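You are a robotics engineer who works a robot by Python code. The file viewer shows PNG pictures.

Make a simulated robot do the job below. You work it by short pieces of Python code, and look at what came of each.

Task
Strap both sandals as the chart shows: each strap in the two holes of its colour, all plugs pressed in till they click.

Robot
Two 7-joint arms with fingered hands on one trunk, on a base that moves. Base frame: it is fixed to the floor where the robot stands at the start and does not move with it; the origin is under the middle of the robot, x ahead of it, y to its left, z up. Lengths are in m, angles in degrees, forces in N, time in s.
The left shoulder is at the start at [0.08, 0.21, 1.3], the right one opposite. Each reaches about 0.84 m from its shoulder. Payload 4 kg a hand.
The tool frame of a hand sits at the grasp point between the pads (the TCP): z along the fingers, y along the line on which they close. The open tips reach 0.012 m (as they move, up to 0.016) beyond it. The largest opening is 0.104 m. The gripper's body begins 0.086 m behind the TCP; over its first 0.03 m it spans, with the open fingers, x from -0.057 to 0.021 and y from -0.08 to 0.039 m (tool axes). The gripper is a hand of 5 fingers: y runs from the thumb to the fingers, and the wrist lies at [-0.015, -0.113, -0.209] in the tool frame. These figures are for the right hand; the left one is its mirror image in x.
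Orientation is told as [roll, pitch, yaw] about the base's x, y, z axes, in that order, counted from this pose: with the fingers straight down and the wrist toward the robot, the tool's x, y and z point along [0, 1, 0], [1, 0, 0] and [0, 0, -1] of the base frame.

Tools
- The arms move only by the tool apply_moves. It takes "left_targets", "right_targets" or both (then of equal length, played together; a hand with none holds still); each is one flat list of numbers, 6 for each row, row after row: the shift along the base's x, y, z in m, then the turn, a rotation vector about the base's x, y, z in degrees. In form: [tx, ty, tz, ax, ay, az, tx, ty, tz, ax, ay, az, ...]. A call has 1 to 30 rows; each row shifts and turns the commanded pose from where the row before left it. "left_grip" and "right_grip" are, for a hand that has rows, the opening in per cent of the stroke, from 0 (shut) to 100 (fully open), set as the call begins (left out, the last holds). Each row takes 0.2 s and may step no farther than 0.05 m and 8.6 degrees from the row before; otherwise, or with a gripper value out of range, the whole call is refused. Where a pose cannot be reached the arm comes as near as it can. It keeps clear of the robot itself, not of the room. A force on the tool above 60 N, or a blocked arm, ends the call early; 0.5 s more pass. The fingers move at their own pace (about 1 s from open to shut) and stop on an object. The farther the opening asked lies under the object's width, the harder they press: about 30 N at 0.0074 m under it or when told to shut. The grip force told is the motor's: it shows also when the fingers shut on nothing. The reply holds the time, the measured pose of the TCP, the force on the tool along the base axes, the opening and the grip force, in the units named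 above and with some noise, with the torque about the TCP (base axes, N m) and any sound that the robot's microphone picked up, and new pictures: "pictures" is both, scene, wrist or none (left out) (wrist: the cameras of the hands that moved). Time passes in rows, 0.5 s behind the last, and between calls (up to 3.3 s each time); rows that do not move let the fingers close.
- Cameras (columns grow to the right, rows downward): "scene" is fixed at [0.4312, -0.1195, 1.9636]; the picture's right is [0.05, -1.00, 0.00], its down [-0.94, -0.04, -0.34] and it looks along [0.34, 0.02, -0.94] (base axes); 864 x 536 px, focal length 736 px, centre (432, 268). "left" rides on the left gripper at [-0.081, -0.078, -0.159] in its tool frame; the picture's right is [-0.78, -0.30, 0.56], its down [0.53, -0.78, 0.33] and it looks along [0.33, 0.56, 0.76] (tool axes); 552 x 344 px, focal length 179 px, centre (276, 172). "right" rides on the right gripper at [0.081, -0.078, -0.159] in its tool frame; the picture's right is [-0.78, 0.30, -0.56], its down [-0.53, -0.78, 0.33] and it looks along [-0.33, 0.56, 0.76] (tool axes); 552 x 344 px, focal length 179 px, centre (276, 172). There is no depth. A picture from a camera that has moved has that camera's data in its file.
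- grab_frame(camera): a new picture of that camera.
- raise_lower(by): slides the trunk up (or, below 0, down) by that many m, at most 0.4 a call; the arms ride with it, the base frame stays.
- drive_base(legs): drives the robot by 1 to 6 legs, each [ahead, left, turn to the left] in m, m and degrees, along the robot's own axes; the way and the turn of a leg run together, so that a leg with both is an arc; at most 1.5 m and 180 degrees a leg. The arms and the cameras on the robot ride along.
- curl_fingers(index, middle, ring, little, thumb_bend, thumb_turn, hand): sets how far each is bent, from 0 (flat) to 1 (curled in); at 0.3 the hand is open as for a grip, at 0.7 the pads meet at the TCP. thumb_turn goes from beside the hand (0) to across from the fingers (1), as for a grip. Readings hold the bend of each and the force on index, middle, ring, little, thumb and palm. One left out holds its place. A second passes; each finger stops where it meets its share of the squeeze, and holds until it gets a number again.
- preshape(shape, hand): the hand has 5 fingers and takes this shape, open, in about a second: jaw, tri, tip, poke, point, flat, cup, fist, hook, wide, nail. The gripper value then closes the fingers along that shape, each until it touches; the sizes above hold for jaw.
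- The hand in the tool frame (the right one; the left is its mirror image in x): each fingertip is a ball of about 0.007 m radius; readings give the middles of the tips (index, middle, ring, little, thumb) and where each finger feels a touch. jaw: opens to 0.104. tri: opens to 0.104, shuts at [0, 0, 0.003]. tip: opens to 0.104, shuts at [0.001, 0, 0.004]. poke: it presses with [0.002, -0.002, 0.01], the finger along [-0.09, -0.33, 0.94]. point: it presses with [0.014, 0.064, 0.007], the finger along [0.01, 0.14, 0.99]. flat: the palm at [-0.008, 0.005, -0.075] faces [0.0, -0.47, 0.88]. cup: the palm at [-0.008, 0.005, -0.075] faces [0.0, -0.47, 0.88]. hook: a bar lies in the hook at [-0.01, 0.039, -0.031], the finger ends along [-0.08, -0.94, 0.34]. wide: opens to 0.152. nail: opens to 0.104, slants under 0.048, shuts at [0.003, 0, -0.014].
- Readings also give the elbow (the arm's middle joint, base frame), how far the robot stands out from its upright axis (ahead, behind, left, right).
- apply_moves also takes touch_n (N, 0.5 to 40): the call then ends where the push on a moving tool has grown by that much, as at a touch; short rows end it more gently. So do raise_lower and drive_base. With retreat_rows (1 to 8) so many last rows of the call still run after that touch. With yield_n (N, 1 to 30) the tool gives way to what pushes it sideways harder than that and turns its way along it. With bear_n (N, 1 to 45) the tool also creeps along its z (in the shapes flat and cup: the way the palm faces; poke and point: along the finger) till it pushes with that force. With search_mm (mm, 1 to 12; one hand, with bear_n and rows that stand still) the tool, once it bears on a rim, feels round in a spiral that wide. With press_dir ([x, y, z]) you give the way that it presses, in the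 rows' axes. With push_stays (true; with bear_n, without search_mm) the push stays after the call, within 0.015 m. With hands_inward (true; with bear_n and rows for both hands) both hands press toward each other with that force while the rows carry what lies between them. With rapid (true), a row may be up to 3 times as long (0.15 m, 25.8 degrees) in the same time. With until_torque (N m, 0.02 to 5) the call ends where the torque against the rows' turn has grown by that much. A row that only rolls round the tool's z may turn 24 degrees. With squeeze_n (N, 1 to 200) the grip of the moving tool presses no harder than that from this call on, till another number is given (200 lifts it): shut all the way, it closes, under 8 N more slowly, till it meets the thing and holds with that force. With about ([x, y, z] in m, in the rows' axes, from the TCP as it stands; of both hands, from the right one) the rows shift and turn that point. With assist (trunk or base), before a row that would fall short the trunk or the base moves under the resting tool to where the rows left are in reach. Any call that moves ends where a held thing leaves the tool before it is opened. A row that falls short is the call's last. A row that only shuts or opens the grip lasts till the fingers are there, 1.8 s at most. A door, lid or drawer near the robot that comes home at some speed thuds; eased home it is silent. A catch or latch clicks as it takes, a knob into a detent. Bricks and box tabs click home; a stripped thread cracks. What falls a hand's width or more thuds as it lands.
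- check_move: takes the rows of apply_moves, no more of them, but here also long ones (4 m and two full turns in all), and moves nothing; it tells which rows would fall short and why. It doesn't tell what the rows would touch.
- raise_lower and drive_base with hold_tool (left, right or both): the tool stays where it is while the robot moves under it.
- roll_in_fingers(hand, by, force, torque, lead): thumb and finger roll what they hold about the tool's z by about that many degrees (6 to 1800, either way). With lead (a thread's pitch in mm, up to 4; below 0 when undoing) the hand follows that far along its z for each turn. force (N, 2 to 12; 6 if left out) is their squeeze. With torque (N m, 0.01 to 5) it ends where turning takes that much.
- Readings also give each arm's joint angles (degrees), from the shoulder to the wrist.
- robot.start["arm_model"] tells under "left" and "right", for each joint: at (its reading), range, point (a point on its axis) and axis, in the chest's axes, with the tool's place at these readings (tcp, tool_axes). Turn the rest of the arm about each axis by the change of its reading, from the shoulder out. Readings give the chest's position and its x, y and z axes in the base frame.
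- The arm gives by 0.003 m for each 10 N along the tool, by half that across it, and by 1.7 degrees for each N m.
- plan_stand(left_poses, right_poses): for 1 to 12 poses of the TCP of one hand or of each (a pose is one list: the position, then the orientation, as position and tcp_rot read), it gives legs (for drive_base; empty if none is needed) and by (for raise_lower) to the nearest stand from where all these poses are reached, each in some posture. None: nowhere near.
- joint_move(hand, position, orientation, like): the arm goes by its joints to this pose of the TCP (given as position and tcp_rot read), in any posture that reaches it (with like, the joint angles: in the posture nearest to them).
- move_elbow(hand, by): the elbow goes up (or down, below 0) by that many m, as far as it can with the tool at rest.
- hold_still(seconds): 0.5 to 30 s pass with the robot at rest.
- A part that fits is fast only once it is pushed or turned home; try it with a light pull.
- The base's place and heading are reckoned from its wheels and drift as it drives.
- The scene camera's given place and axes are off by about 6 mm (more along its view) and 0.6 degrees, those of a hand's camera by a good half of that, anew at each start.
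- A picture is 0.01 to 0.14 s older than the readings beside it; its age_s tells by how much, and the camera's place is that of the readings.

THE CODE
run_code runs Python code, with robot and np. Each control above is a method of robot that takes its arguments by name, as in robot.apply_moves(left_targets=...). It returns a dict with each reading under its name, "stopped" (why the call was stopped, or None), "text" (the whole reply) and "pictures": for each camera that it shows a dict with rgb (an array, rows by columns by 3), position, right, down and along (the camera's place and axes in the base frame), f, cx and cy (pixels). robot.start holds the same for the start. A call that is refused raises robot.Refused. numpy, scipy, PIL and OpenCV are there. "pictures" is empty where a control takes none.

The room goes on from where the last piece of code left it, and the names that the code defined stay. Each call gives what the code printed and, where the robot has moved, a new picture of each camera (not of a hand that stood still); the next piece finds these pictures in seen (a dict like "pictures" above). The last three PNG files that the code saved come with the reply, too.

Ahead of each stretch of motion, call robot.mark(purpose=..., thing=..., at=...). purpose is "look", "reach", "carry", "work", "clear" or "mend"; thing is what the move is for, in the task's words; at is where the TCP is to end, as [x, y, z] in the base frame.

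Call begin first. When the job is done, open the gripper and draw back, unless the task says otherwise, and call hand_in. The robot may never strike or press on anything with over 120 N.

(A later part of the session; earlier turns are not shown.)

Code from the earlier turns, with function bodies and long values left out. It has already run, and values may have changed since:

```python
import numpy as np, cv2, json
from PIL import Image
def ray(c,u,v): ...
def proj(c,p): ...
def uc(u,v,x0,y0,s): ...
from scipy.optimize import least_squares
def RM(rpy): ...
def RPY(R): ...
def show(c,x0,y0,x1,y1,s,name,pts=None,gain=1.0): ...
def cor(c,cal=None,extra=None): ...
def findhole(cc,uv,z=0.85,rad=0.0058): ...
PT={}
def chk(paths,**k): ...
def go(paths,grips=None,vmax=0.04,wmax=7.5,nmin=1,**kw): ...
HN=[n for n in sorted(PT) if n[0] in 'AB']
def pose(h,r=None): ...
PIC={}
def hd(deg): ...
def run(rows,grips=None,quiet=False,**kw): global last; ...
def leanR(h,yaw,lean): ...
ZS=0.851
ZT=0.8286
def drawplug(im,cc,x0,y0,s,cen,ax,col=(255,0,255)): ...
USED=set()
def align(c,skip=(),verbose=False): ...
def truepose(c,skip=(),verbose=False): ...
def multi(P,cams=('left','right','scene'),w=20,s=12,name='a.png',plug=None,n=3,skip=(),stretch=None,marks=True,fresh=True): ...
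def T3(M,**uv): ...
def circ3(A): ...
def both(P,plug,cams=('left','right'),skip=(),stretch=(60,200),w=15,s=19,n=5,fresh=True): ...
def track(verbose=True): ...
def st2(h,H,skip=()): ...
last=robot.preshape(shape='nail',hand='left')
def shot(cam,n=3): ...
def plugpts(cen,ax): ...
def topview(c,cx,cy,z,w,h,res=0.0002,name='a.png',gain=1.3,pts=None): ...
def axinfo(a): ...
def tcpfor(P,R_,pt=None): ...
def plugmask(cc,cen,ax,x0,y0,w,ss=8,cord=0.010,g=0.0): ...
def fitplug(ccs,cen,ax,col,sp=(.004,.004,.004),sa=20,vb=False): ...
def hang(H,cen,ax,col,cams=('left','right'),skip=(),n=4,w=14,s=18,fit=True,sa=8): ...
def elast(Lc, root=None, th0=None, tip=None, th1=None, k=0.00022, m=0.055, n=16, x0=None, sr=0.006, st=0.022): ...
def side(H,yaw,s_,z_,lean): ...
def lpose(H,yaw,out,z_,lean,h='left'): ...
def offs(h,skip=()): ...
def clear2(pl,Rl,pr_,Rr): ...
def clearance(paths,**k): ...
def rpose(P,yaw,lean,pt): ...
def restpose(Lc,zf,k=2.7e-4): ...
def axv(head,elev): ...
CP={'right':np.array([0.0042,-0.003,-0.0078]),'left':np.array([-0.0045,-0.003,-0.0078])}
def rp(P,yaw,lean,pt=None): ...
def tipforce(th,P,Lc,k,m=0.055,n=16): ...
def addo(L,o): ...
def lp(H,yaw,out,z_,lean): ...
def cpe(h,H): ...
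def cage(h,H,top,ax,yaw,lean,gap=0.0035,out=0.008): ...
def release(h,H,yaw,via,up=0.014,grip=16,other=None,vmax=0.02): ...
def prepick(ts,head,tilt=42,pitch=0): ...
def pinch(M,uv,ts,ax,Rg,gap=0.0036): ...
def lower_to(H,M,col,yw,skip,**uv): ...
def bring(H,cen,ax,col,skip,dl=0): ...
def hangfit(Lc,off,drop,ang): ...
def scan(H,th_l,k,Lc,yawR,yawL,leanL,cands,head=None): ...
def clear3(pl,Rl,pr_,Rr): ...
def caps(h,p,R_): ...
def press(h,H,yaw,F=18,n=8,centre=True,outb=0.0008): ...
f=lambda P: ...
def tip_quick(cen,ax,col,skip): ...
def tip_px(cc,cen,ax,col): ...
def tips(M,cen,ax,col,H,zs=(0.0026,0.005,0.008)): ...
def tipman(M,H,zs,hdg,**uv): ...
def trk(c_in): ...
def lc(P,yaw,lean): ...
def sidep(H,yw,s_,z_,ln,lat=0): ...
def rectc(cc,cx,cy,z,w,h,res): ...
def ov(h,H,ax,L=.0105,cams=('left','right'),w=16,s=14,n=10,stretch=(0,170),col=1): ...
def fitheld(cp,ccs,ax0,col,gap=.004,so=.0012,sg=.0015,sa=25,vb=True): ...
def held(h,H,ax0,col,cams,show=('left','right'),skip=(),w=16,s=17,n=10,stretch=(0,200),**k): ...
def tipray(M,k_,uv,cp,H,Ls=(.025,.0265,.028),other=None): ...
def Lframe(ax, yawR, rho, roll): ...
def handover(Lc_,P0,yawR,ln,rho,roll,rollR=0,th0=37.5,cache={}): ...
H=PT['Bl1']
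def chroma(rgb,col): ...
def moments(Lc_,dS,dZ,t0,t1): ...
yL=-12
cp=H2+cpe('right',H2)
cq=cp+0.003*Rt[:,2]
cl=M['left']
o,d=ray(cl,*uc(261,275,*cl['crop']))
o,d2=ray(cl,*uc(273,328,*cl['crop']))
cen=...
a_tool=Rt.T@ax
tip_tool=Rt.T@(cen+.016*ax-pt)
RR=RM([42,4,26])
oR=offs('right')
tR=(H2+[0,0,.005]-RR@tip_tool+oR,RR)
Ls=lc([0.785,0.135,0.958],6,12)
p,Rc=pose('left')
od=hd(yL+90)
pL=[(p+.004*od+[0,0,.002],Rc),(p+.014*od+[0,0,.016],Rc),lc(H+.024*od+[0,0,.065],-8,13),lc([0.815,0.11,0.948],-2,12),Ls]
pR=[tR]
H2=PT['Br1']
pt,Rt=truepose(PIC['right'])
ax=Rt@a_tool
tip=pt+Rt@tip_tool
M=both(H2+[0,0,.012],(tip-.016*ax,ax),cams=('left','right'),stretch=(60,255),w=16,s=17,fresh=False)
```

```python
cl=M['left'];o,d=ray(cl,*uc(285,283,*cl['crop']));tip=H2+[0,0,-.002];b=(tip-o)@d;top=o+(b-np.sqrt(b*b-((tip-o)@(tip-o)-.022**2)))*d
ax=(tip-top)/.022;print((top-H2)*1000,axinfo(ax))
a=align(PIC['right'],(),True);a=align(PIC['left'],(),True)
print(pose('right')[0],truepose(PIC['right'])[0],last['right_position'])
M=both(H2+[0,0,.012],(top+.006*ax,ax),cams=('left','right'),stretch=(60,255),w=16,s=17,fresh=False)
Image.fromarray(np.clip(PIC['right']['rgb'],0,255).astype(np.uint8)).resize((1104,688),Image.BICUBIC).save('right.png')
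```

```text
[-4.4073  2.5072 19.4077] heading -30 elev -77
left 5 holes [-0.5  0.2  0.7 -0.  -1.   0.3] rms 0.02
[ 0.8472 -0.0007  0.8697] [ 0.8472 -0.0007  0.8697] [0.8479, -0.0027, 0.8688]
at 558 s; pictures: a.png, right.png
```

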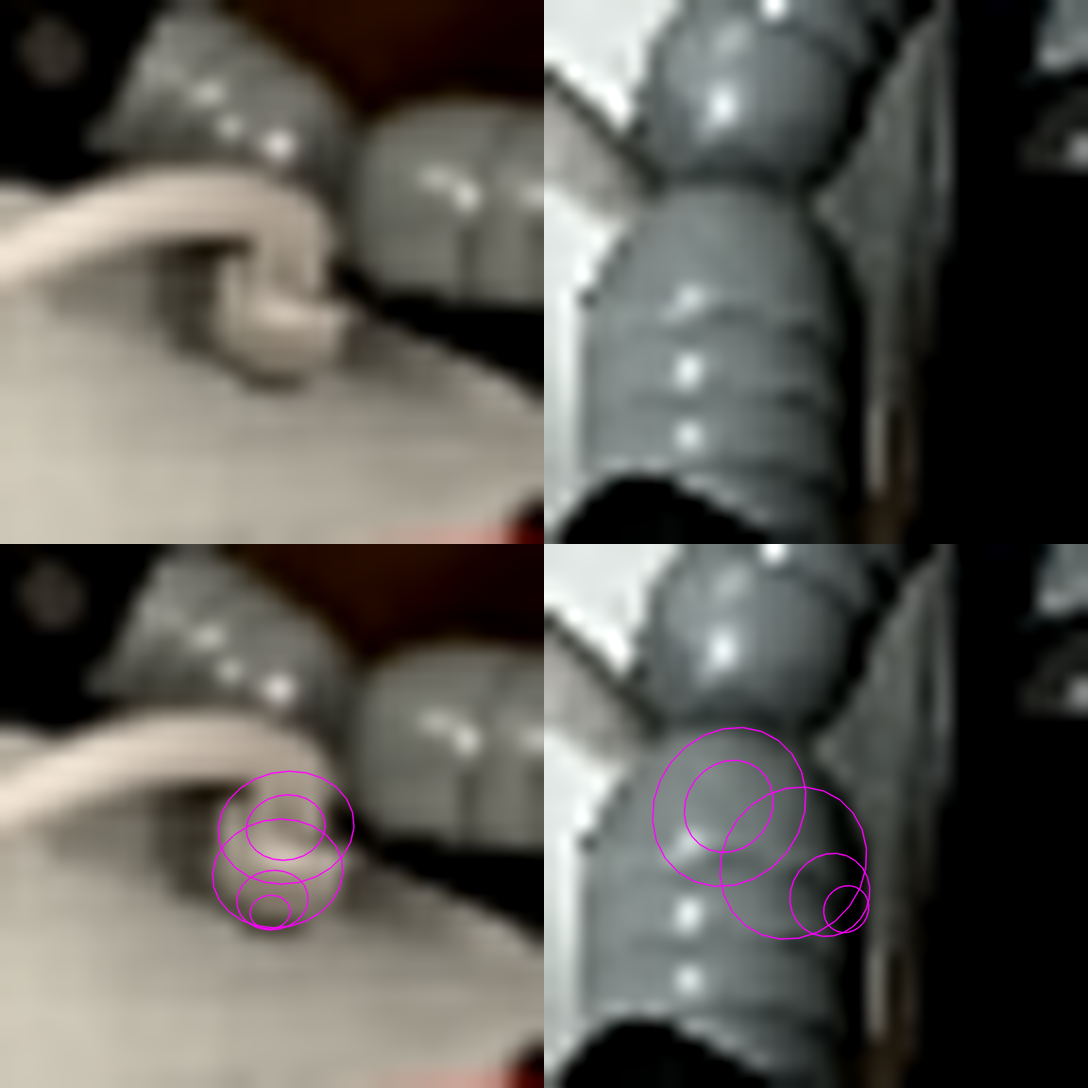

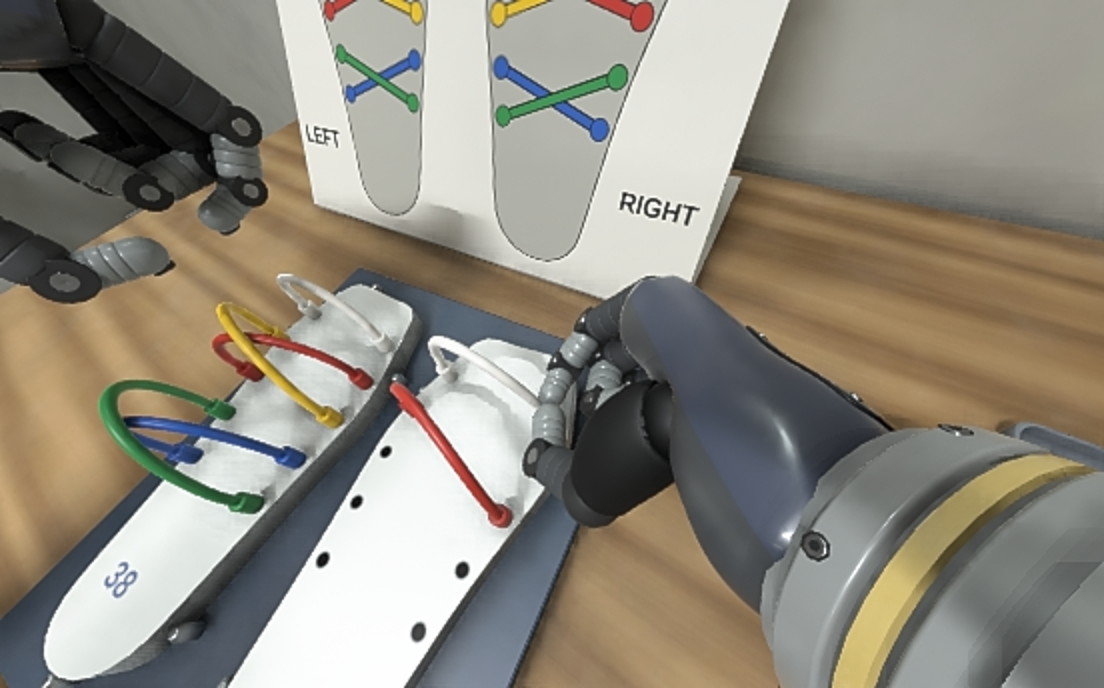

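```python
def align(c,skip=(),verbose=False):
    cc=cor(c);H_,W_=cc['rgb'].shape[:2];P=[];U=[];U0=[]
    for n in HN:
        if n in USED or n in skip or (PT[n]-cc['position'])@cc['along']<0.03:continue
        u0=proj(cc,PT[n])
        if not(8<u0[0]<W_-8 and 6<u0[1]<H_-6) or -ray(cc,*u0)[1][2]<0.3:continue
        u,mx,dia,q=findhole(cc,u0,ZS)
        if u is not None and 1.5<np.linalg.norm(u-u0)<7:u,mx,dia,q=findhole(cc,u,ZS)
        if u is None or mx<60 or q>.3 or not .0048<dia<.0068 or np.linalg.norm(u-u0)>6.5:continue
        P.append(PT[n]);U.append(u);U0.append(u0)
    if len(P)<2:
        print('(%s: not aligned)'%c['cam']);return cc
    P=np.array(P);U=np.array(U);sg=np.r_[[.001]*3,[np.radians(.15)]*3]
    s=least_squares(lambda x:np.r_[((proj(cor(c,None,x*sg),P)-U)/.12).ravel(),x],np.zeros(6),loss='soft_l1')
    d=cor(c,None,s.x*sg)
    if verbose:print(c['cam'],len(P),'holes',s.x.round(1),'rms',np.sqrt(((proj(d,P)-U)**2).mean()).round(2))
    return d
a=align(PIC['right'],(),True);print(cpe('right',H2)*1000)
pt,Rt=truepose(PIC['right']);print((pt+Rt@tip_tool-H2)*1000,(Rt.T@(top-pt))*1000)
```

```text
right 5 holes [ 3.   0.9 -0.4 -0.4  0.4 -0.3] rms 0.02
[-4.6419 -0.0355 26.7811]
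[-1.0349  0.0659 -3.1828] [ 0.9629  0.1362 -0.9417]
at 558 s; pictures: none, as the robot has not moved
```

```python
oR=offs('right');y2=24
w1=RM([35,3,26]);w2=RM([22,1,25])
pR=addo([(tcpfor(H2+[-.0025,-.001,.0262],w1,CP['right']),w1),(tcpfor(H2+[-.0012,-.0018,.0258],w2,CP['right']),w2),rp(H2+[-.001,-.0015,.0252],y2,7)],oR)
print(clearance({'right':pR},vmax=0.004,wmax=5))
robot.mark(purpose='work',thing='white strap: second plug, stand upright and press in',at=pR[-1][0].tolist())
r=go({'right':pR},vmax=0.004,wmax=5)
M=multi(H2+[0,0,.012],cams=('left','right'),n=10,w=16,s=17,marks=False);print(cpe('right',H2)*1000)
M=both(H2+[0,0,.012],(H2+[0,0,.013],axv(0,-90)),stretch=(60,255),w=16,s=17,fresh=False)
```

```text
[0.143 0.144 0.139 0.126 0.114 0.103 0.092 0.083 0.075 0.072]
t560.2 right [ 0.8554 -0.0067  0.8694] [ 7.1  0.  23.8] F [0.3, 0.7, 3.3] w 0.0002 gf 3.3 tips [4.8, 4.4, -13.2] [2.3, -9.0, -15.4] ff [0.0, 0.0, 0.0, 0.1, 0.0, 0.0] touch None
[-0.8898 -0.0994 26.6222]
at 560 s; pictures: scene, right, a.png
```

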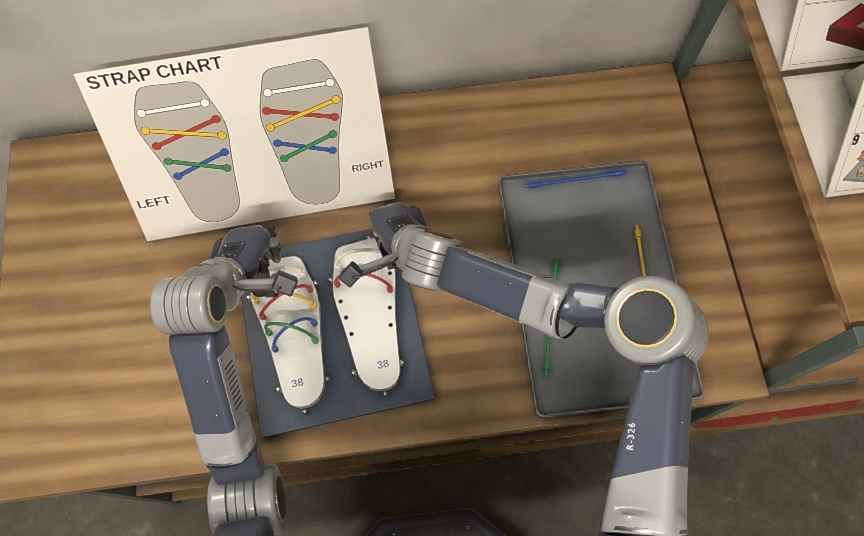

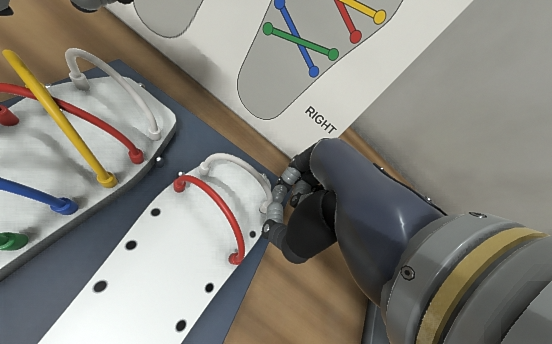

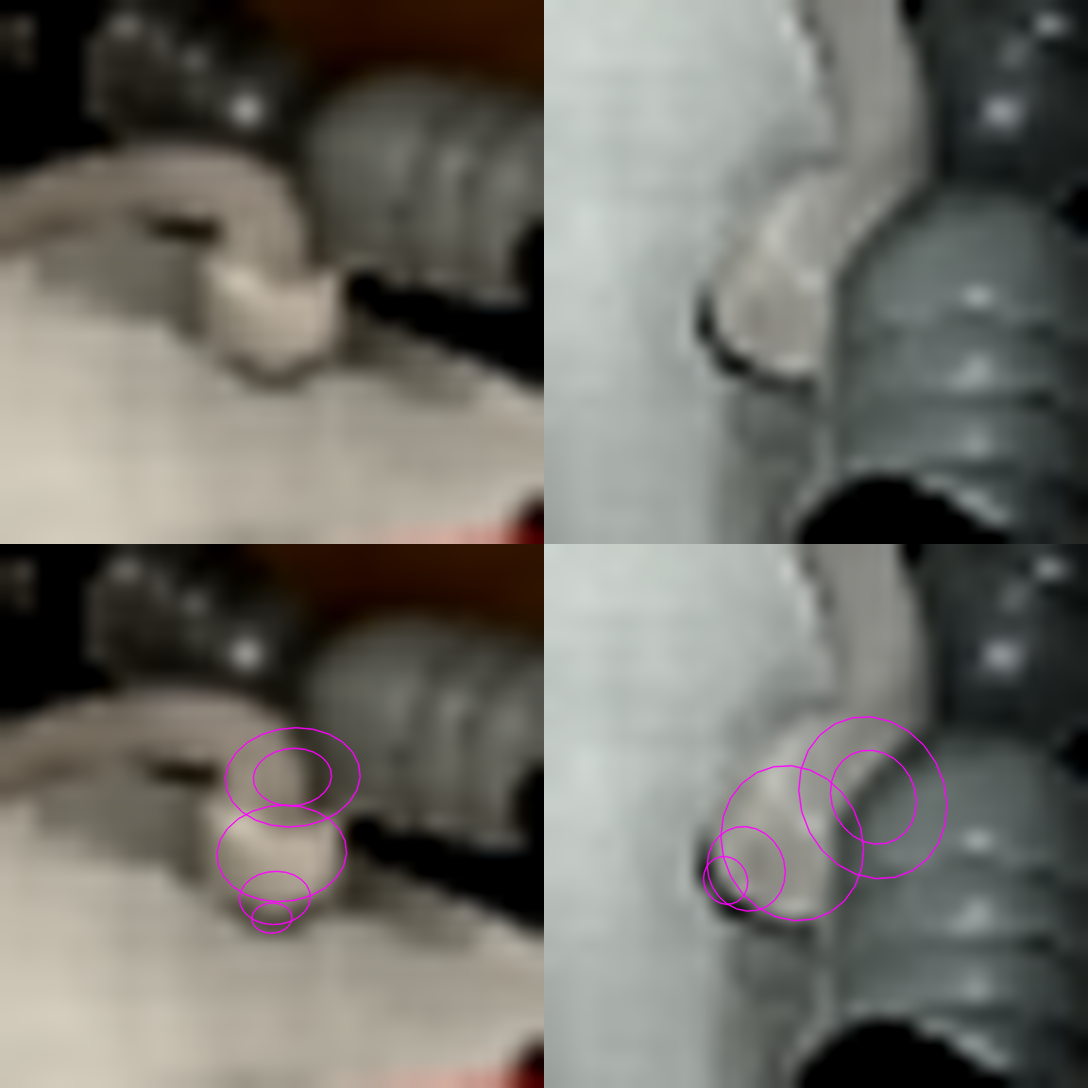

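```python
qt,e=T3(M,left=(272,255),right=(838,243));print((qt-H2)*1000,e)
d=-(qt-H2)*1.0;d[2]=-.0003
r=run({'right':[np.r_[d/2,0,0,0]]*2},quiet=True)
r=run({'right':[[0]*6]*8},bear_n=18,press_dir=[0,0,-1]);print(cpe('right',H2)*1000,last['right_contact_force'],last['right_ft_torque'])
USED.add('Br1') if isinstance(USED,set) else USED.append('Br1')
c,_=shot('scene',8);cs=cor(c);TV=topview(c,0.90,-0.34,ZT+.001,0.24,0.32,res=0.0003,gain=1.1)
```

```text
[-0.47    1.7228 17.369 ] [0.0001, 0.0001]
t563.0 right [ 0.8571 -0.0081  0.8574] [ 7.4 -0.4 23.8] F [-0.44, 0.26, 10.51] w 0.0001 gf 3.2 tips [4.1, 4.7, -14.2] [2.7, -9.2, -16.6] ff [0.0, 0.0, 0.0, 0.0, 0.0, 0.0] touch None
   >>  {'heard': 'snap'}
[ 0.0675 -0.9913 14.6494] [-0.7, 0.5, 17.2] [0.09, 0.05, -0.01]
at 563 s; pictures: scene, right, a.png
```

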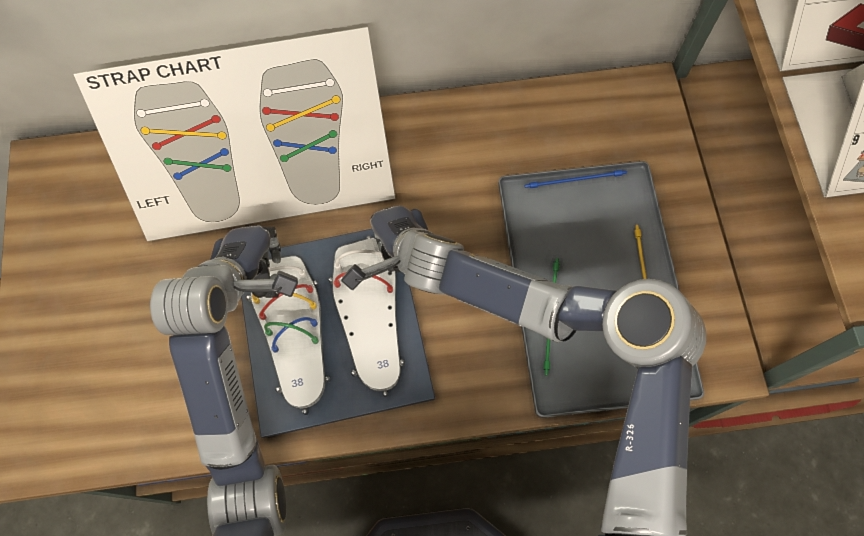

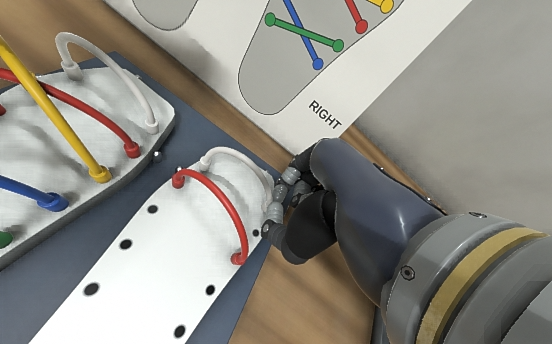

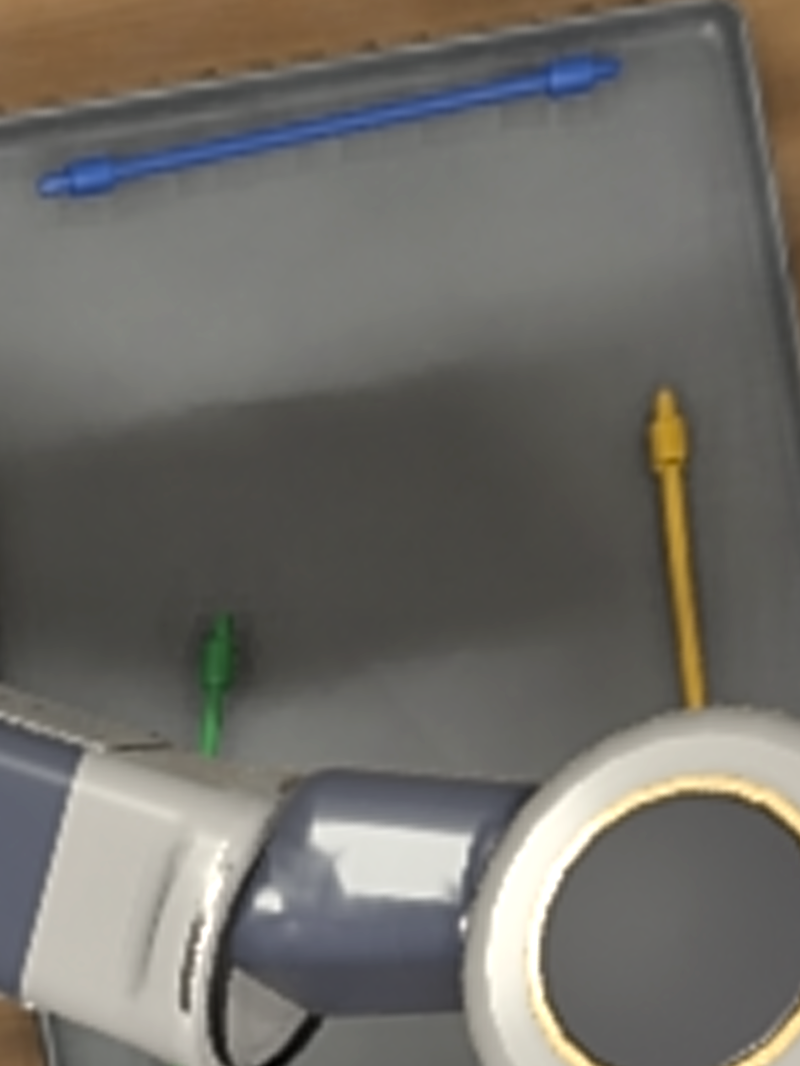

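```python
ts=TV(671,466);print(ts)
pg,Rg,ax=prepick(ts,5,42,-5)
via=[rp([0.875,-0.10,0.905],40,-4),rp([0.90,-0.23,0.91],66,-22),rp([0.915,-0.36,0.89],88,-37),(pg+[0,0,.032],Rg),(pg+[0,0,.015],Rg)]
pl=release('right',H2,y2,via,up=0.012)
chk({'right':pl})
robot.mark(purpose='reach',thing='yellow strap (for the right sandal)',at=pg.tolist())
r=go({'right':pl},grips={'right':13})
cen=ts+.006*ax
M=both(cen,(cen,ax),cams=('right',),stretch=None,w=22,s=13)
track()
```

```text
[ 0.9201 -0.4213  0.8296]
pull: cord point-H [ 1.  -1.9 18.4] F [0.1, 0.0, 1.0]
right 15 rows; model err 0.0001 q end [  58.   56.  -58.   52.   89.  -66. -127.] elbow [ 0.5  -0.51  1.  ]
every row is in reach
right fingertips at the last pose, as now bent (base frame): [[0.911, -0.415, 0.847], [0.895, -0.42, 0.886], [0.902, -0.421, 0.902], [0.906, -0.421, 0.914], [0.913, -0.427, 0.85]]
t567.7 right [ 0.9251 -0.4189  0.8401] [-41.8   4.8  95. ] F [-0.2, 1.1, 0.3] w 0.0126 gf 0.1 tips [2.0, 14.5, -13.3] [1.4, -14.3, -15.0] ff [0.1, 0.0, 0.0, 0.0, 0.0, 0.0] touch None
(right: not aligned)
(right: not aligned)
A not seen
B 6 holes; shift [0.4 1.2] turn 0.65;
at 568 s; pictures: scene, right, a.png
```

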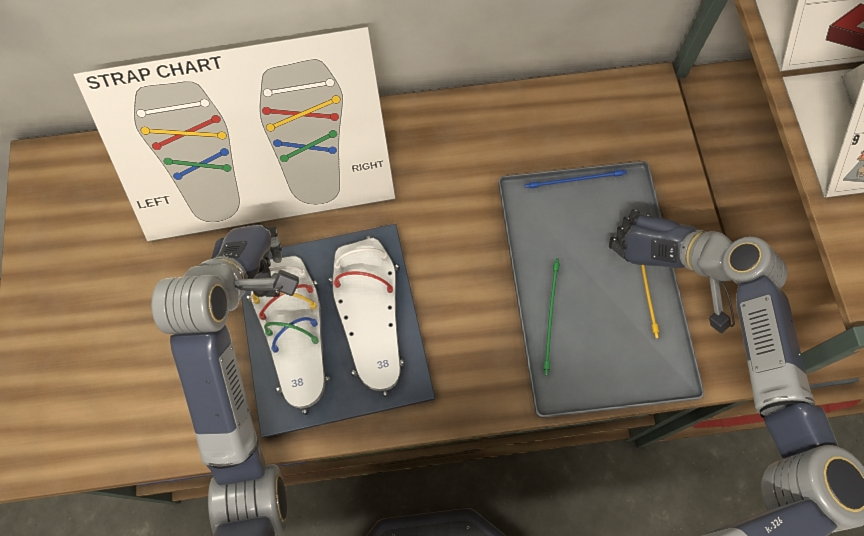

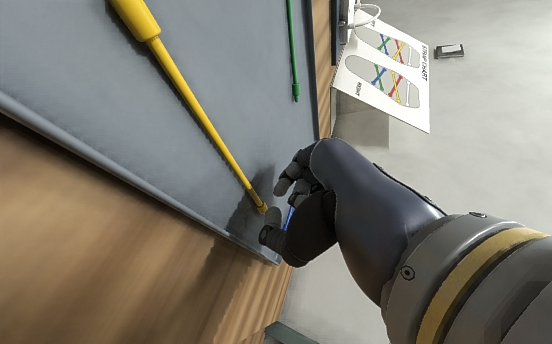

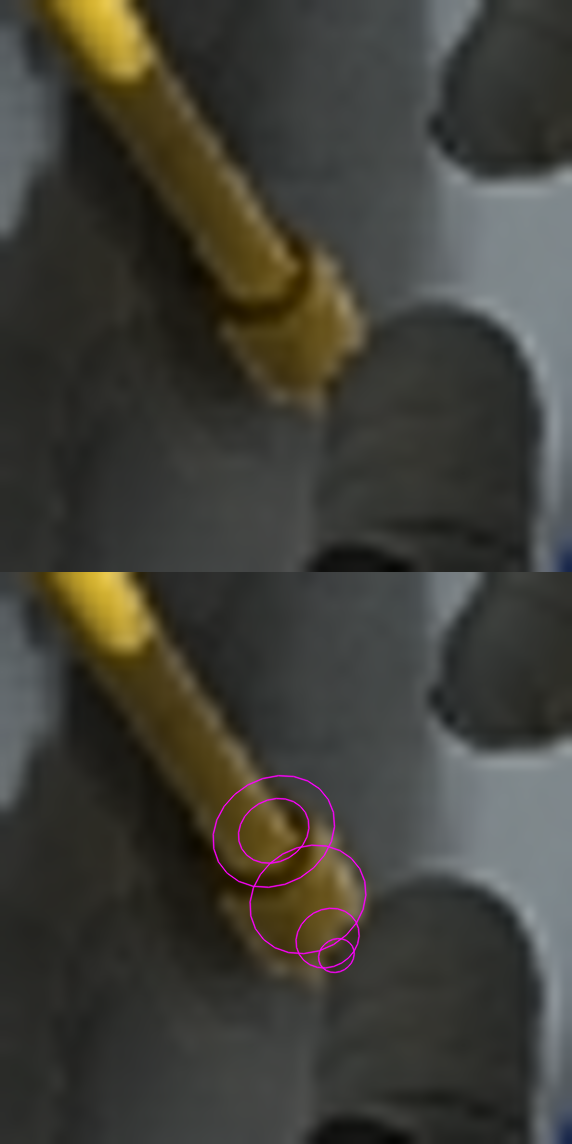

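```python
top,tg,e=pinch(M,(262,275),ts,ax,Rg,gap=0.0034)
cen=top+.006*ax
print(pose('right')[0],last['stopped'])
c,_=shot('right',6);im=show(dict(c,rgb=np.clip(c['rgb']*1.7,0,255)),250,178,298,226,13,'a.png')
```

```text
top [ 0.921  -0.422   0.8286] [0.0005, 0.0005]
pinch-target [0.8 1.3 1.3] along 0.9 [0.6, -0.2, 0.1] [0.1, 0.0, 0.0, 0.0, 0.1, 0.1]
[ 0.9265 -0.4175  0.8268] None
at 569 s; pictures: scene, right, a.png
```

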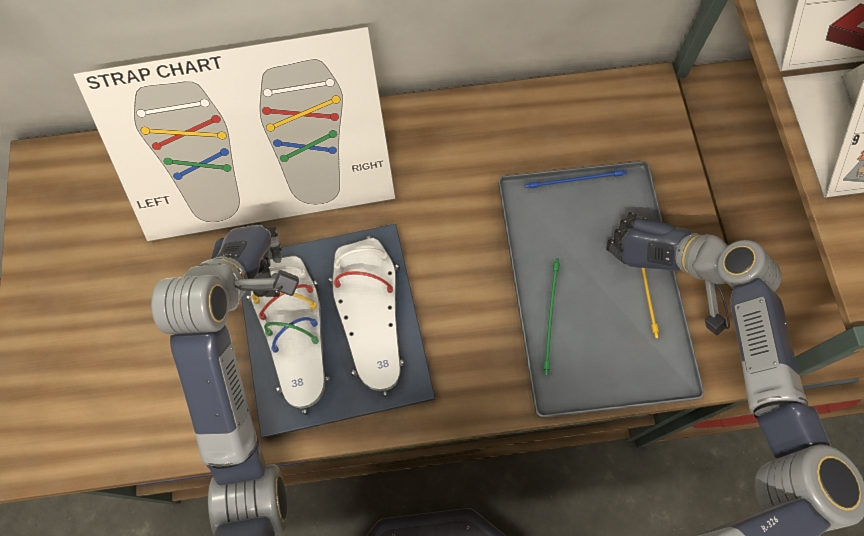

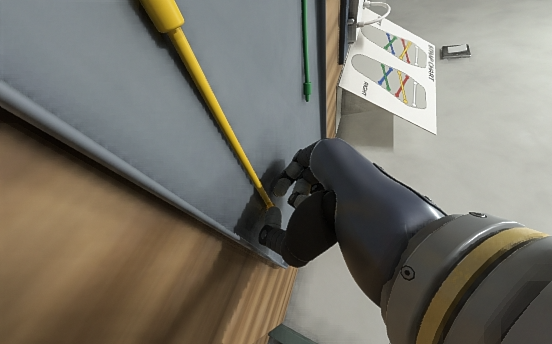

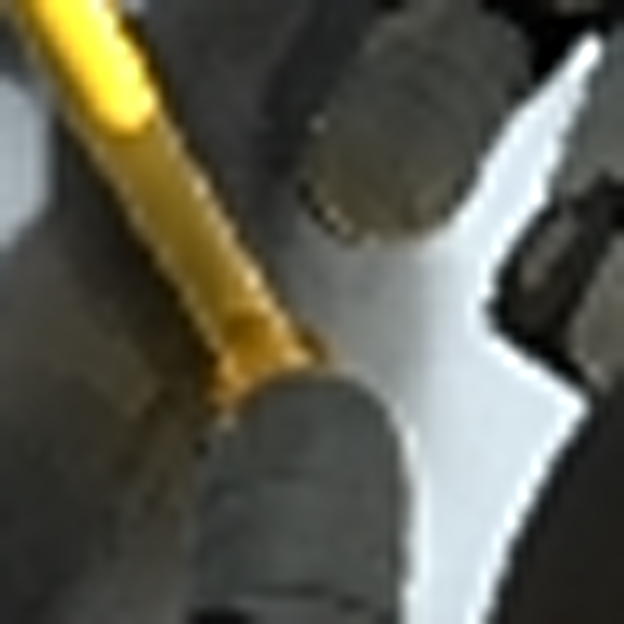

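```python
r=run({'right':[[0,-.0003,-0.0014,0,0,0]]*2},touch_n=2.0)
c,_=shot('right',4);im0=show(dict(c,rgb=np.clip(c['rgb']*1.7,0,255)),250,178,298,226,11,None)
r=run({'right':[[0]*6]*3},grips={'right':0},squeeze_n=3.5)
ft=np.array(last['right_fingertips']);print('tips apart',(ft[0,1]-ft[4,1])*1e3)
c,_=shot('right',4);im=show(dict(c,rgb=np.clip(c['rgb']*1.7,0,255)),250,178,298,226,11,None);Image.fromarray(np.hstack([im0,im])).save('a.png')
```

```text
t570.1 right [ 0.9262 -0.4173  0.8246] [-42.2   5.2  95. ] F [0.3, 0.2, 0.0] w 0.014 gf 0.1 tips [2.6, 14.2, -14.1] [1.4, -14.3, -15.0] ff [0.1, 0.0, 0.0, 0.0, 0.1, 0.1] touch None
   >> stopped in row 2 (right hand): the force on the tool changed by as much as was asked; the commanded pose now l {}
t571.8 right [ 0.9264 -0.4171  0.8251] [-42.2   5.2  95. ] F [-0.19, 0.03, 0.55] w 0.0 gf 3.4 tips [3.8, 4.9, -12.6] [1.7, -9.6, -15.5] ff [1.7, 0.1, 0.1, 0.1, 0.5, 0.1] touch [[7.5, 8.7, -5.8], None, None, None, [-1.2, -4.6, -7.2]]
tips apart 14.499999999999998
at 572 s; pictures: scene, right, a.png
```

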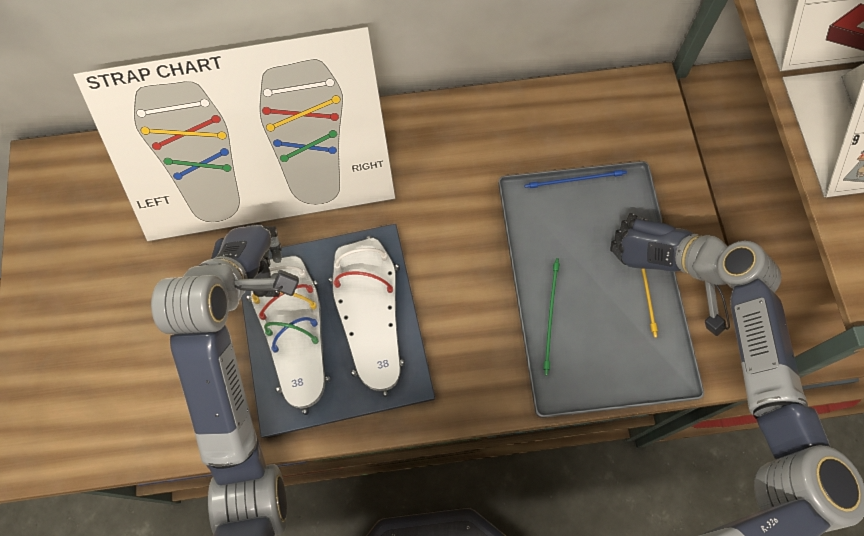

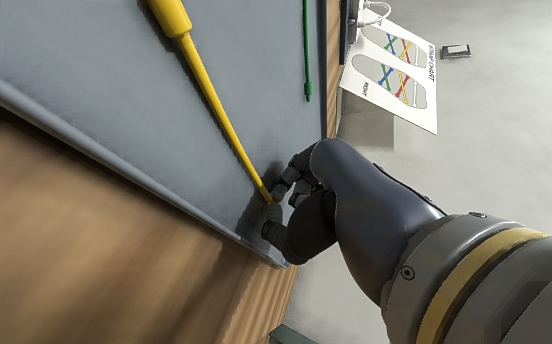

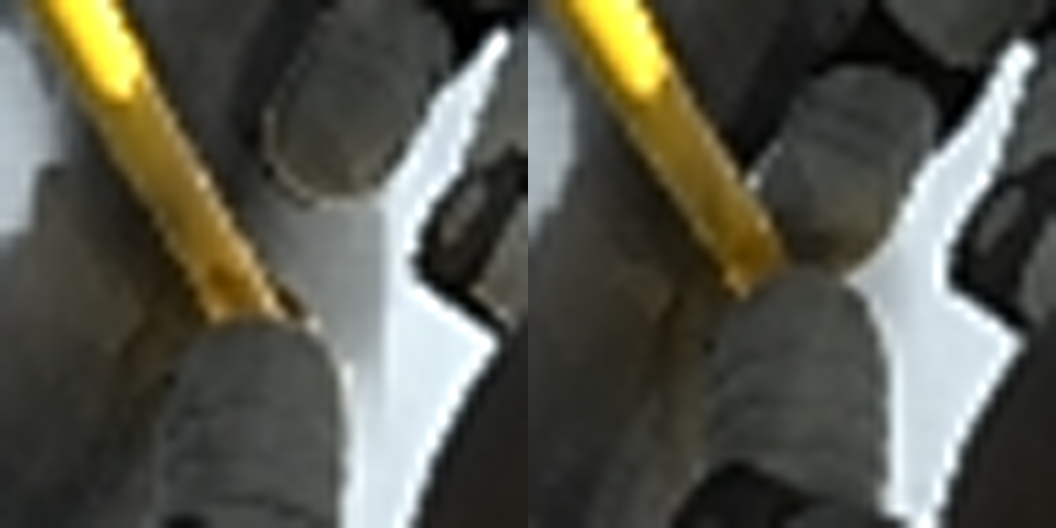

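```python
H=PT['Bl3'];H2=PT['Br2'];P0=H+[0,0.004,.075]
p,Rc=pose('right')
robot.mark(purpose='carry',thing='yellow strap to the right sandal',at=(P0+[.045,-.08,.08]).tolist())
r=go({'right':[(p+[0,0,.012],Rc),(p-0.008*ax+[0,0.002,.042],Rc)]},vmax=0.015)
ft=np.array(last['right_fingertips']);print('tips apart',(ft[0,1]-ft[4,1])*1e3)
for rho in (12,18):
  for ln in (10,20,28):
    out=[]
    for rr in (0,10,20,30):
        L_,R_,a_=handover(0.148,P0,30,ln,rho,0,rr,th0=30);out.append('%d: %.3f %s'%(rr,clear2(*L_,*R_),RPY(R_[1]).round()))
    print(rho,ln,axinfo(a_),RPY(L_[1]).round(),R_[0].round(3),' | '.join(out))
```

```text
t573.1 right [ 0.9163 -0.4181  0.866 ] [-42.1   5.3  94.9] F [0.3, -0.1, -1.1] w 0.0 gf 3.6 tips [3.8, 4.9, -12.6] [1.7, -9.6, -15.5] ff [0.0, 0.0, 0.0, 0.1, 0.3, 0.0] touch None
tips apart 14.499999999999998
12 10 heading 120 elev -73 [ 5. -0. 30.] [ 0.822 -0.016  1.006] 0: -0.001 [10.  0. 30.] | 10: 0.016 [10.  6. 38.] | 20: 0.029 [12. 12. 46.] | 30: 0.036 [14. 18. 54.]
12 20 heading 120 elev -71 [ 7.  0. 30.] [ 0.823 -0.018  0.997] 0: 0.012 [20.  0. 30.] | 10: 0.024 [20.  5. 39.] | 20: 0.033 [21.  9. 48.] | 30: 0.041 [23. 14. 57.]
12 28 heading 120 elev -70 [ 8.  0. 30.] [ 0.823 -0.019  0.99 ] 0: 0.017 [28.  0. 30.] | 10: 0.029 [28.  3. 39.] | 20: 0.038 [29.  7. 49.] | 30: 0.045 [31. 10. 58.]
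18 10 heading 120 elev -73 [-1.  0. 30.] [ 0.822 -0.016  1.006] 0: 0.013 [10.  0. 30.] | 10: 0.027 [10.  6. 38.] | 20: 0.036 [12. 12. 46.] | 30: 0.044 [14. 18. 54.]
18 20 heading 120 elev -71 [ 1.  0. 30.] [ 0.823 -0.018  0.997] 0: 0.021 [20.  0. 30.] | 10: 0.034 [20.  5. 39.] | 20: 0.043 [21.  9. 48.] | 30: 0.050 [23. 14. 57.]
18 28 heading 120 elev -70 [ 2.  0. 30.] [ 0.823 -0.019  0.99 ] 0: 0.029 [28.  0. 30.] | 10: 0.040 [28.  3. 39.] | 20: 0.049 [29.  7. 49.] | 30: 0.053 [31. 10. 58.]
at 573 s; pictures: scene, right
```

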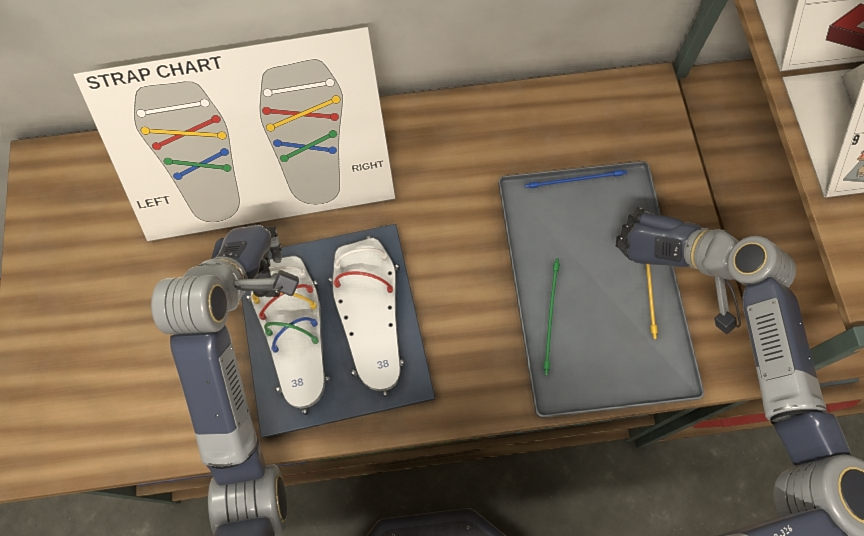

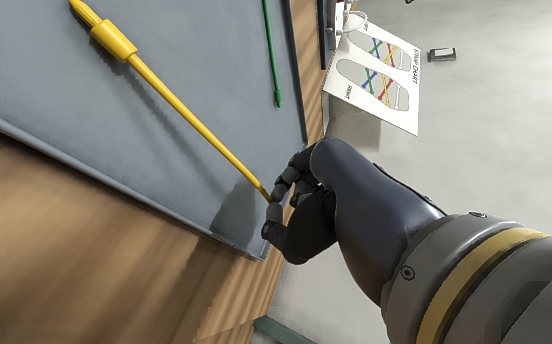

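```python
L_,R_,a_=handover(0.148,P0,30,24,14,0,8,th0=30);print(RPY(R_[1]),R_[0])
pR=[rp([0.885,-0.39,0.95],88,-36),rp([0.86,-0.29,1.03],70,-18),(R_[0]+[0.012,-0.12,.06],RM([6,3,50])),(R_[0]+[0.002,-0.03,.038],RM([20,4,39])),R_]
Ls=(L_[0]+0.06*hd(115)+[0,0,.033],leanR('left',24,9))
pL=[Ls]
chk({'right':pR,'left':pL},vmax=0.032,wmax=6);print(clearance({'right':pR,'left':pL},vmax=0.032,wmax=6))
r=go({'right':pR,'left':pL},vmax=0.032,wmax=6)
ft=np.array(last['right_fingertips']);print('tips apart',(ft[0,1]-ft[4,1])*1e3)
M=multi(P0+.01*a_,cams=('left','right','scene'),w=35,s=7,n=5,marks=True)
```

```text
[24.2075  3.2451 37.3162] [ 0.8245 -0.018   0.994 ]
right 18 rows; model err 0.0001 q end [ 21.  76. -66.  68.  79. -67.  21.] elbow [ 0.63 -0.39  1.1 ]
left 18 rows; model err 0.0 q end [ 32.  48. -52. 102.  22. -95.  48.] elbow [0.43 0.25 0.97]
every row is in reach
left fingertips at the last pose, as now bent (base frame): [[0.767, 0.127, 0.967], [0.743, 0.134, 0.998], [0.732, 0.149, 1.004], [0.726, 0.159, 1.008], [0.737, 0.115, 0.967]]
right fingertips at the last pose, as now bent (base frame): [[0.83, -0.015, 1.007], [0.842, -0.041, 1.039], [0.85, -0.057, 1.038], [0.857, -0.068, 1.04], [0.82, -0.026, 1.009]]
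[0.496 0.485 0.462 0.439 0.415 0.389 0.362 0.336 0.312 0.289 0.264 0.237 0.209 0.184 0.161 0.137 0.118 0.094 0.083]
t577.6 right [ 0.8261 -0.0188  0.9932] [24.1  3.1 37.1] F [-0.4, 0.1, -0.2] w 0.0 gf 2.9 tips [3.8, 4.9, -12.6] [1.7, -9.6, -15.5] ff [0.0, 0.0, 0.1, 0.0, 1.0, 0.1] touch [None, None, None, None, [-0.9, -3.8, -7.2]]
t577.6 left [0.753  0.1227 0.9519] [-9.2 -0.  23.8] F [-0.5, -0.6, 0.0] w 0.0164 gf 0.0 tips [-3.4, 15.6, -13.6] [-1.8, -15.3, -15.2] ff [0.1, 0.1, 0.1, 0.1, 0.0, 0.0] touch None
tips apart 14.499999999999998
at 579 s; pictures: scene, right, left, a.png
```

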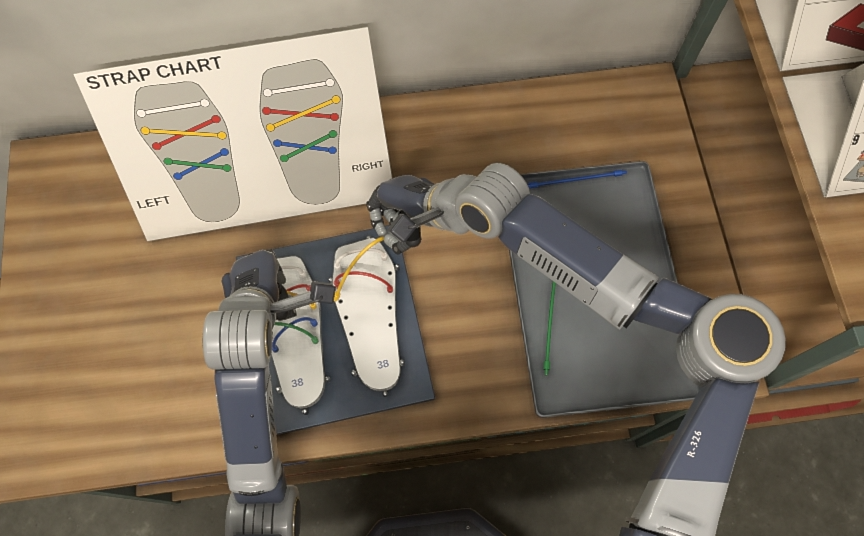

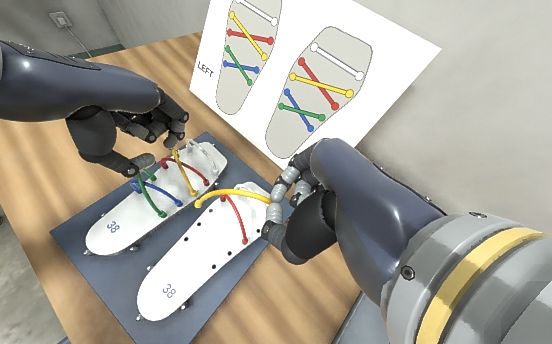

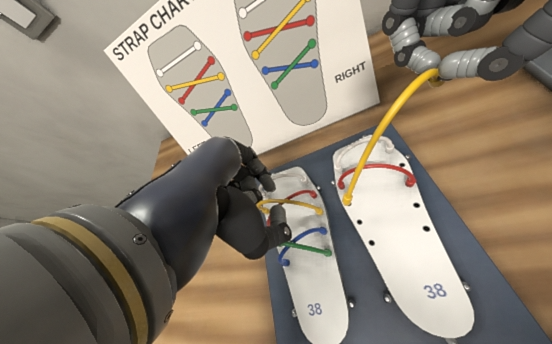

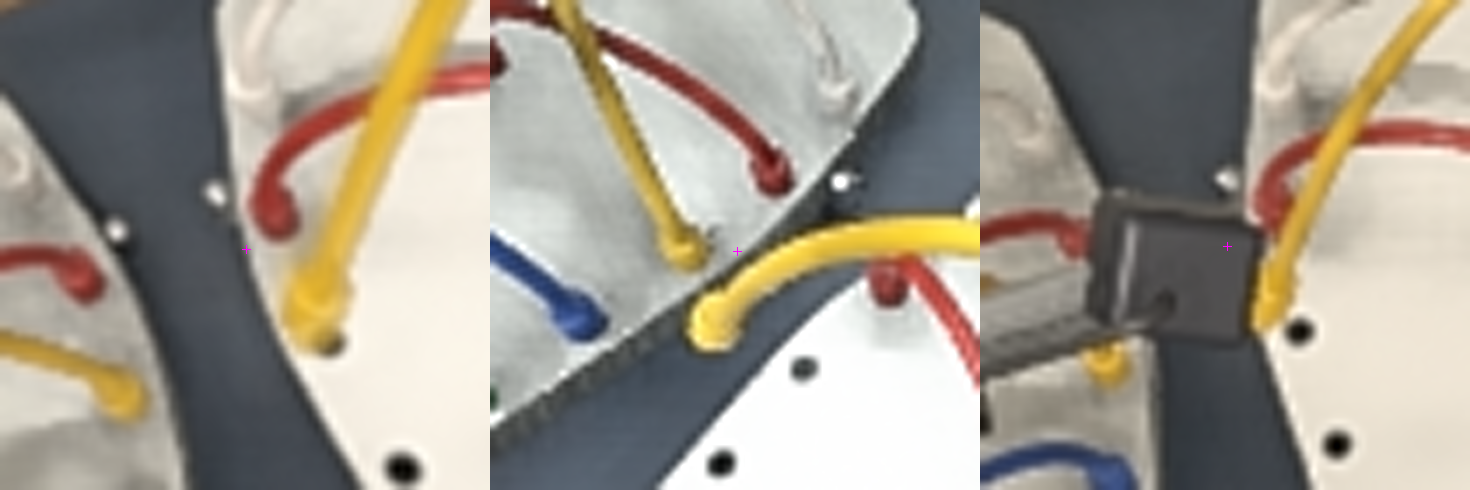

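```python
M0=M
q,e=T3(M,left=(316,302),right=(716,322),scene=(1272,292));print(q,e)
cen,ax,M=hang(H,q,axv(128,-73),'yellow',cams=('left','right','scene'),skip=('Bl3',),s=16,sa=12,n=8)
cen2,ax2=fitplug([M['left'],M['right']],cen,ax,'yellow',vb=True,sa=10);print((cen2-cen)*1000,axinfo(ax2))
pin=H+cpe('right',H);print('top-pinch',cen-.006*ax-pin)
```

```text
[0.7649 0.0537 0.9141] [0.0005, 0.0006, 0.0002]
grow [-1.15 -2.19 -1.34] cost 174.0
[0.7648 0.0539 0.9143] heading 125 elev -71 tip-H [-14.    1.1  48.2] top [-9.9 -4.7 69. ]
grow [-1.16 -2.17] cost 129.0
[ 0.0568  0.0274 -0.5235] heading 128 elev -70
top-pinch [-0.0591  0.0719 -0.0821]
at 579 s; pictures: a.png
```

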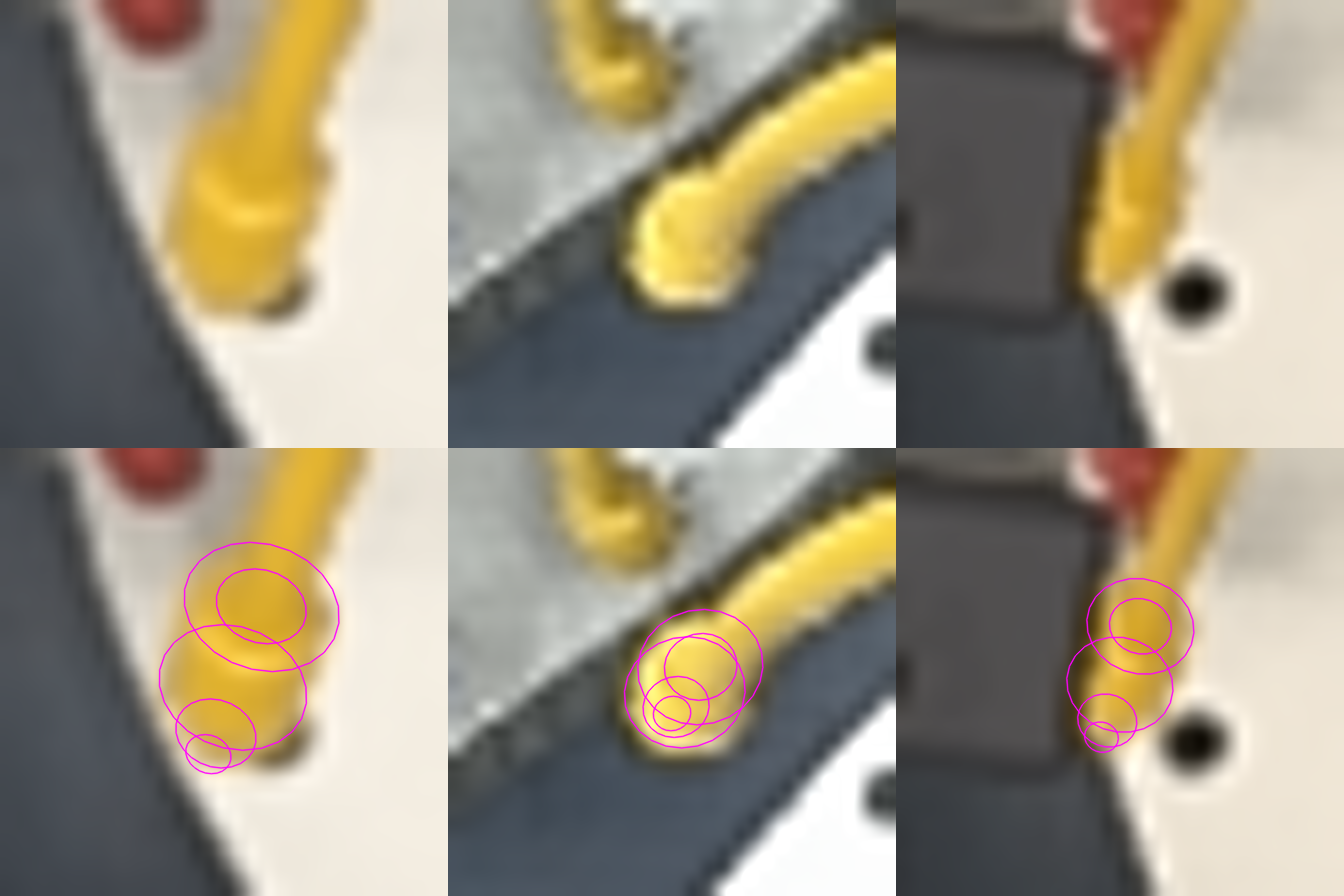

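```python
top=cen-.006*ax+[-.0003,-.0003,-.0005];ax=axv(128,-72);tg=top-.0036*ax
RL=Lframe(ax,38,14,0);oL=offs('left',('Bl3',));od=RL@np.array([1.,0,0]);print(RPY(RL),oL)
pLg=[(tg-RL@CP['left']+.042*od+[0,0,.016]+oL,Lframe(ax,35,19,0)),(tg-RL@CP['left']+.016*od+[0,0,.002]+oL,RL),(tg-RL@CP['left']+oL,RL)]
cl_=clearance({'left':pLg},vmax=0.012,wmax=4);print(cl_);assert cl_.min()>.012
chk({'left':pLg},vmax=0.012,wmax=4)
robot.mark(purpose='reach',thing='yellow strap: hanging plug, with the left hand',at=pLg[-1][0].tolist())
r=go({'left':pLg},vmax=0.012,wmax=4)
def Lview(tg,rho=14,L=.0096,n=6,skip=(),stretch=(0,230),extra=None):
    M=multi(tg,cams=('left','right'),w=20,s=13,n=n,marks=False,stretch=stretch,skip=skip);im0=np.array(Image.open('a.png'))
    pt,Rt=truepose(PIC['left'],skip);cp=tg+cpe('left',tg);axh=Rt@np.array([np.sin(np.radians(rho)),0,np.cos(np.radians(rho))]);im=im0.copy()
    for k_ in M:
        sub=np.ascontiguousarray(im[:,M[k_]['off']:M[k_]['off']+520]);drawplug(sub,M[k_],*M[k_]['crop'],cp+L*axh,axh)
        if extra is not None:drawplug(sub,M[k_],*M[k_]['crop'],*extra,col=(0,255,255))
        im[:,M[k_]['off']:M[k_]['off']+520]=sub
    Image.fromarray(np.vstack([im0,im])).save('a.png');print('cp-target',((cp-tg)*1000).round(1),'tool',(Rt.T@(cp-tg)*1000).round(1));return M,cp,Rt
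M,cp,Rt=Lview(tg)
```

```text
[ 4. -0. 38.] [0.0008 0.0006 0.001 ]
[0.084 0.078 0.068 0.06  0.055 0.055 0.049 0.034 0.026 0.022]
left 9 rows; model err 0.0 q end [-43.  43.  26.  86. -46. -95.  29.] elbow [ 0.44 -0.02  0.94]
every row is in reach
left fingertips at the last pose, as now bent (base frame): [[0.78, 0.063, 0.931], [0.76, 0.058, 0.965], [0.747, 0.068, 0.975], [0.739, 0.076, 0.982], [0.754, 0.044, 0.932]]
t581.4 left [0.7641 0.0555 0.9157] [ 4.3  0.  38. ] F [-0.4, -0.2, -1.0] w 0.0164 gf 0.0 tips [-3.4, 15.6, -13.6] [-1.8, -15.3, -15.2] ff [0.1, 0.0, 0.0, 0.0, 0.0, 0.1] touch None
cp-target [-1.1 -1.2  1.4] tool [-0.1 -1.6 -1.4]
at 581 s; pictures: scene, left, a.png
```

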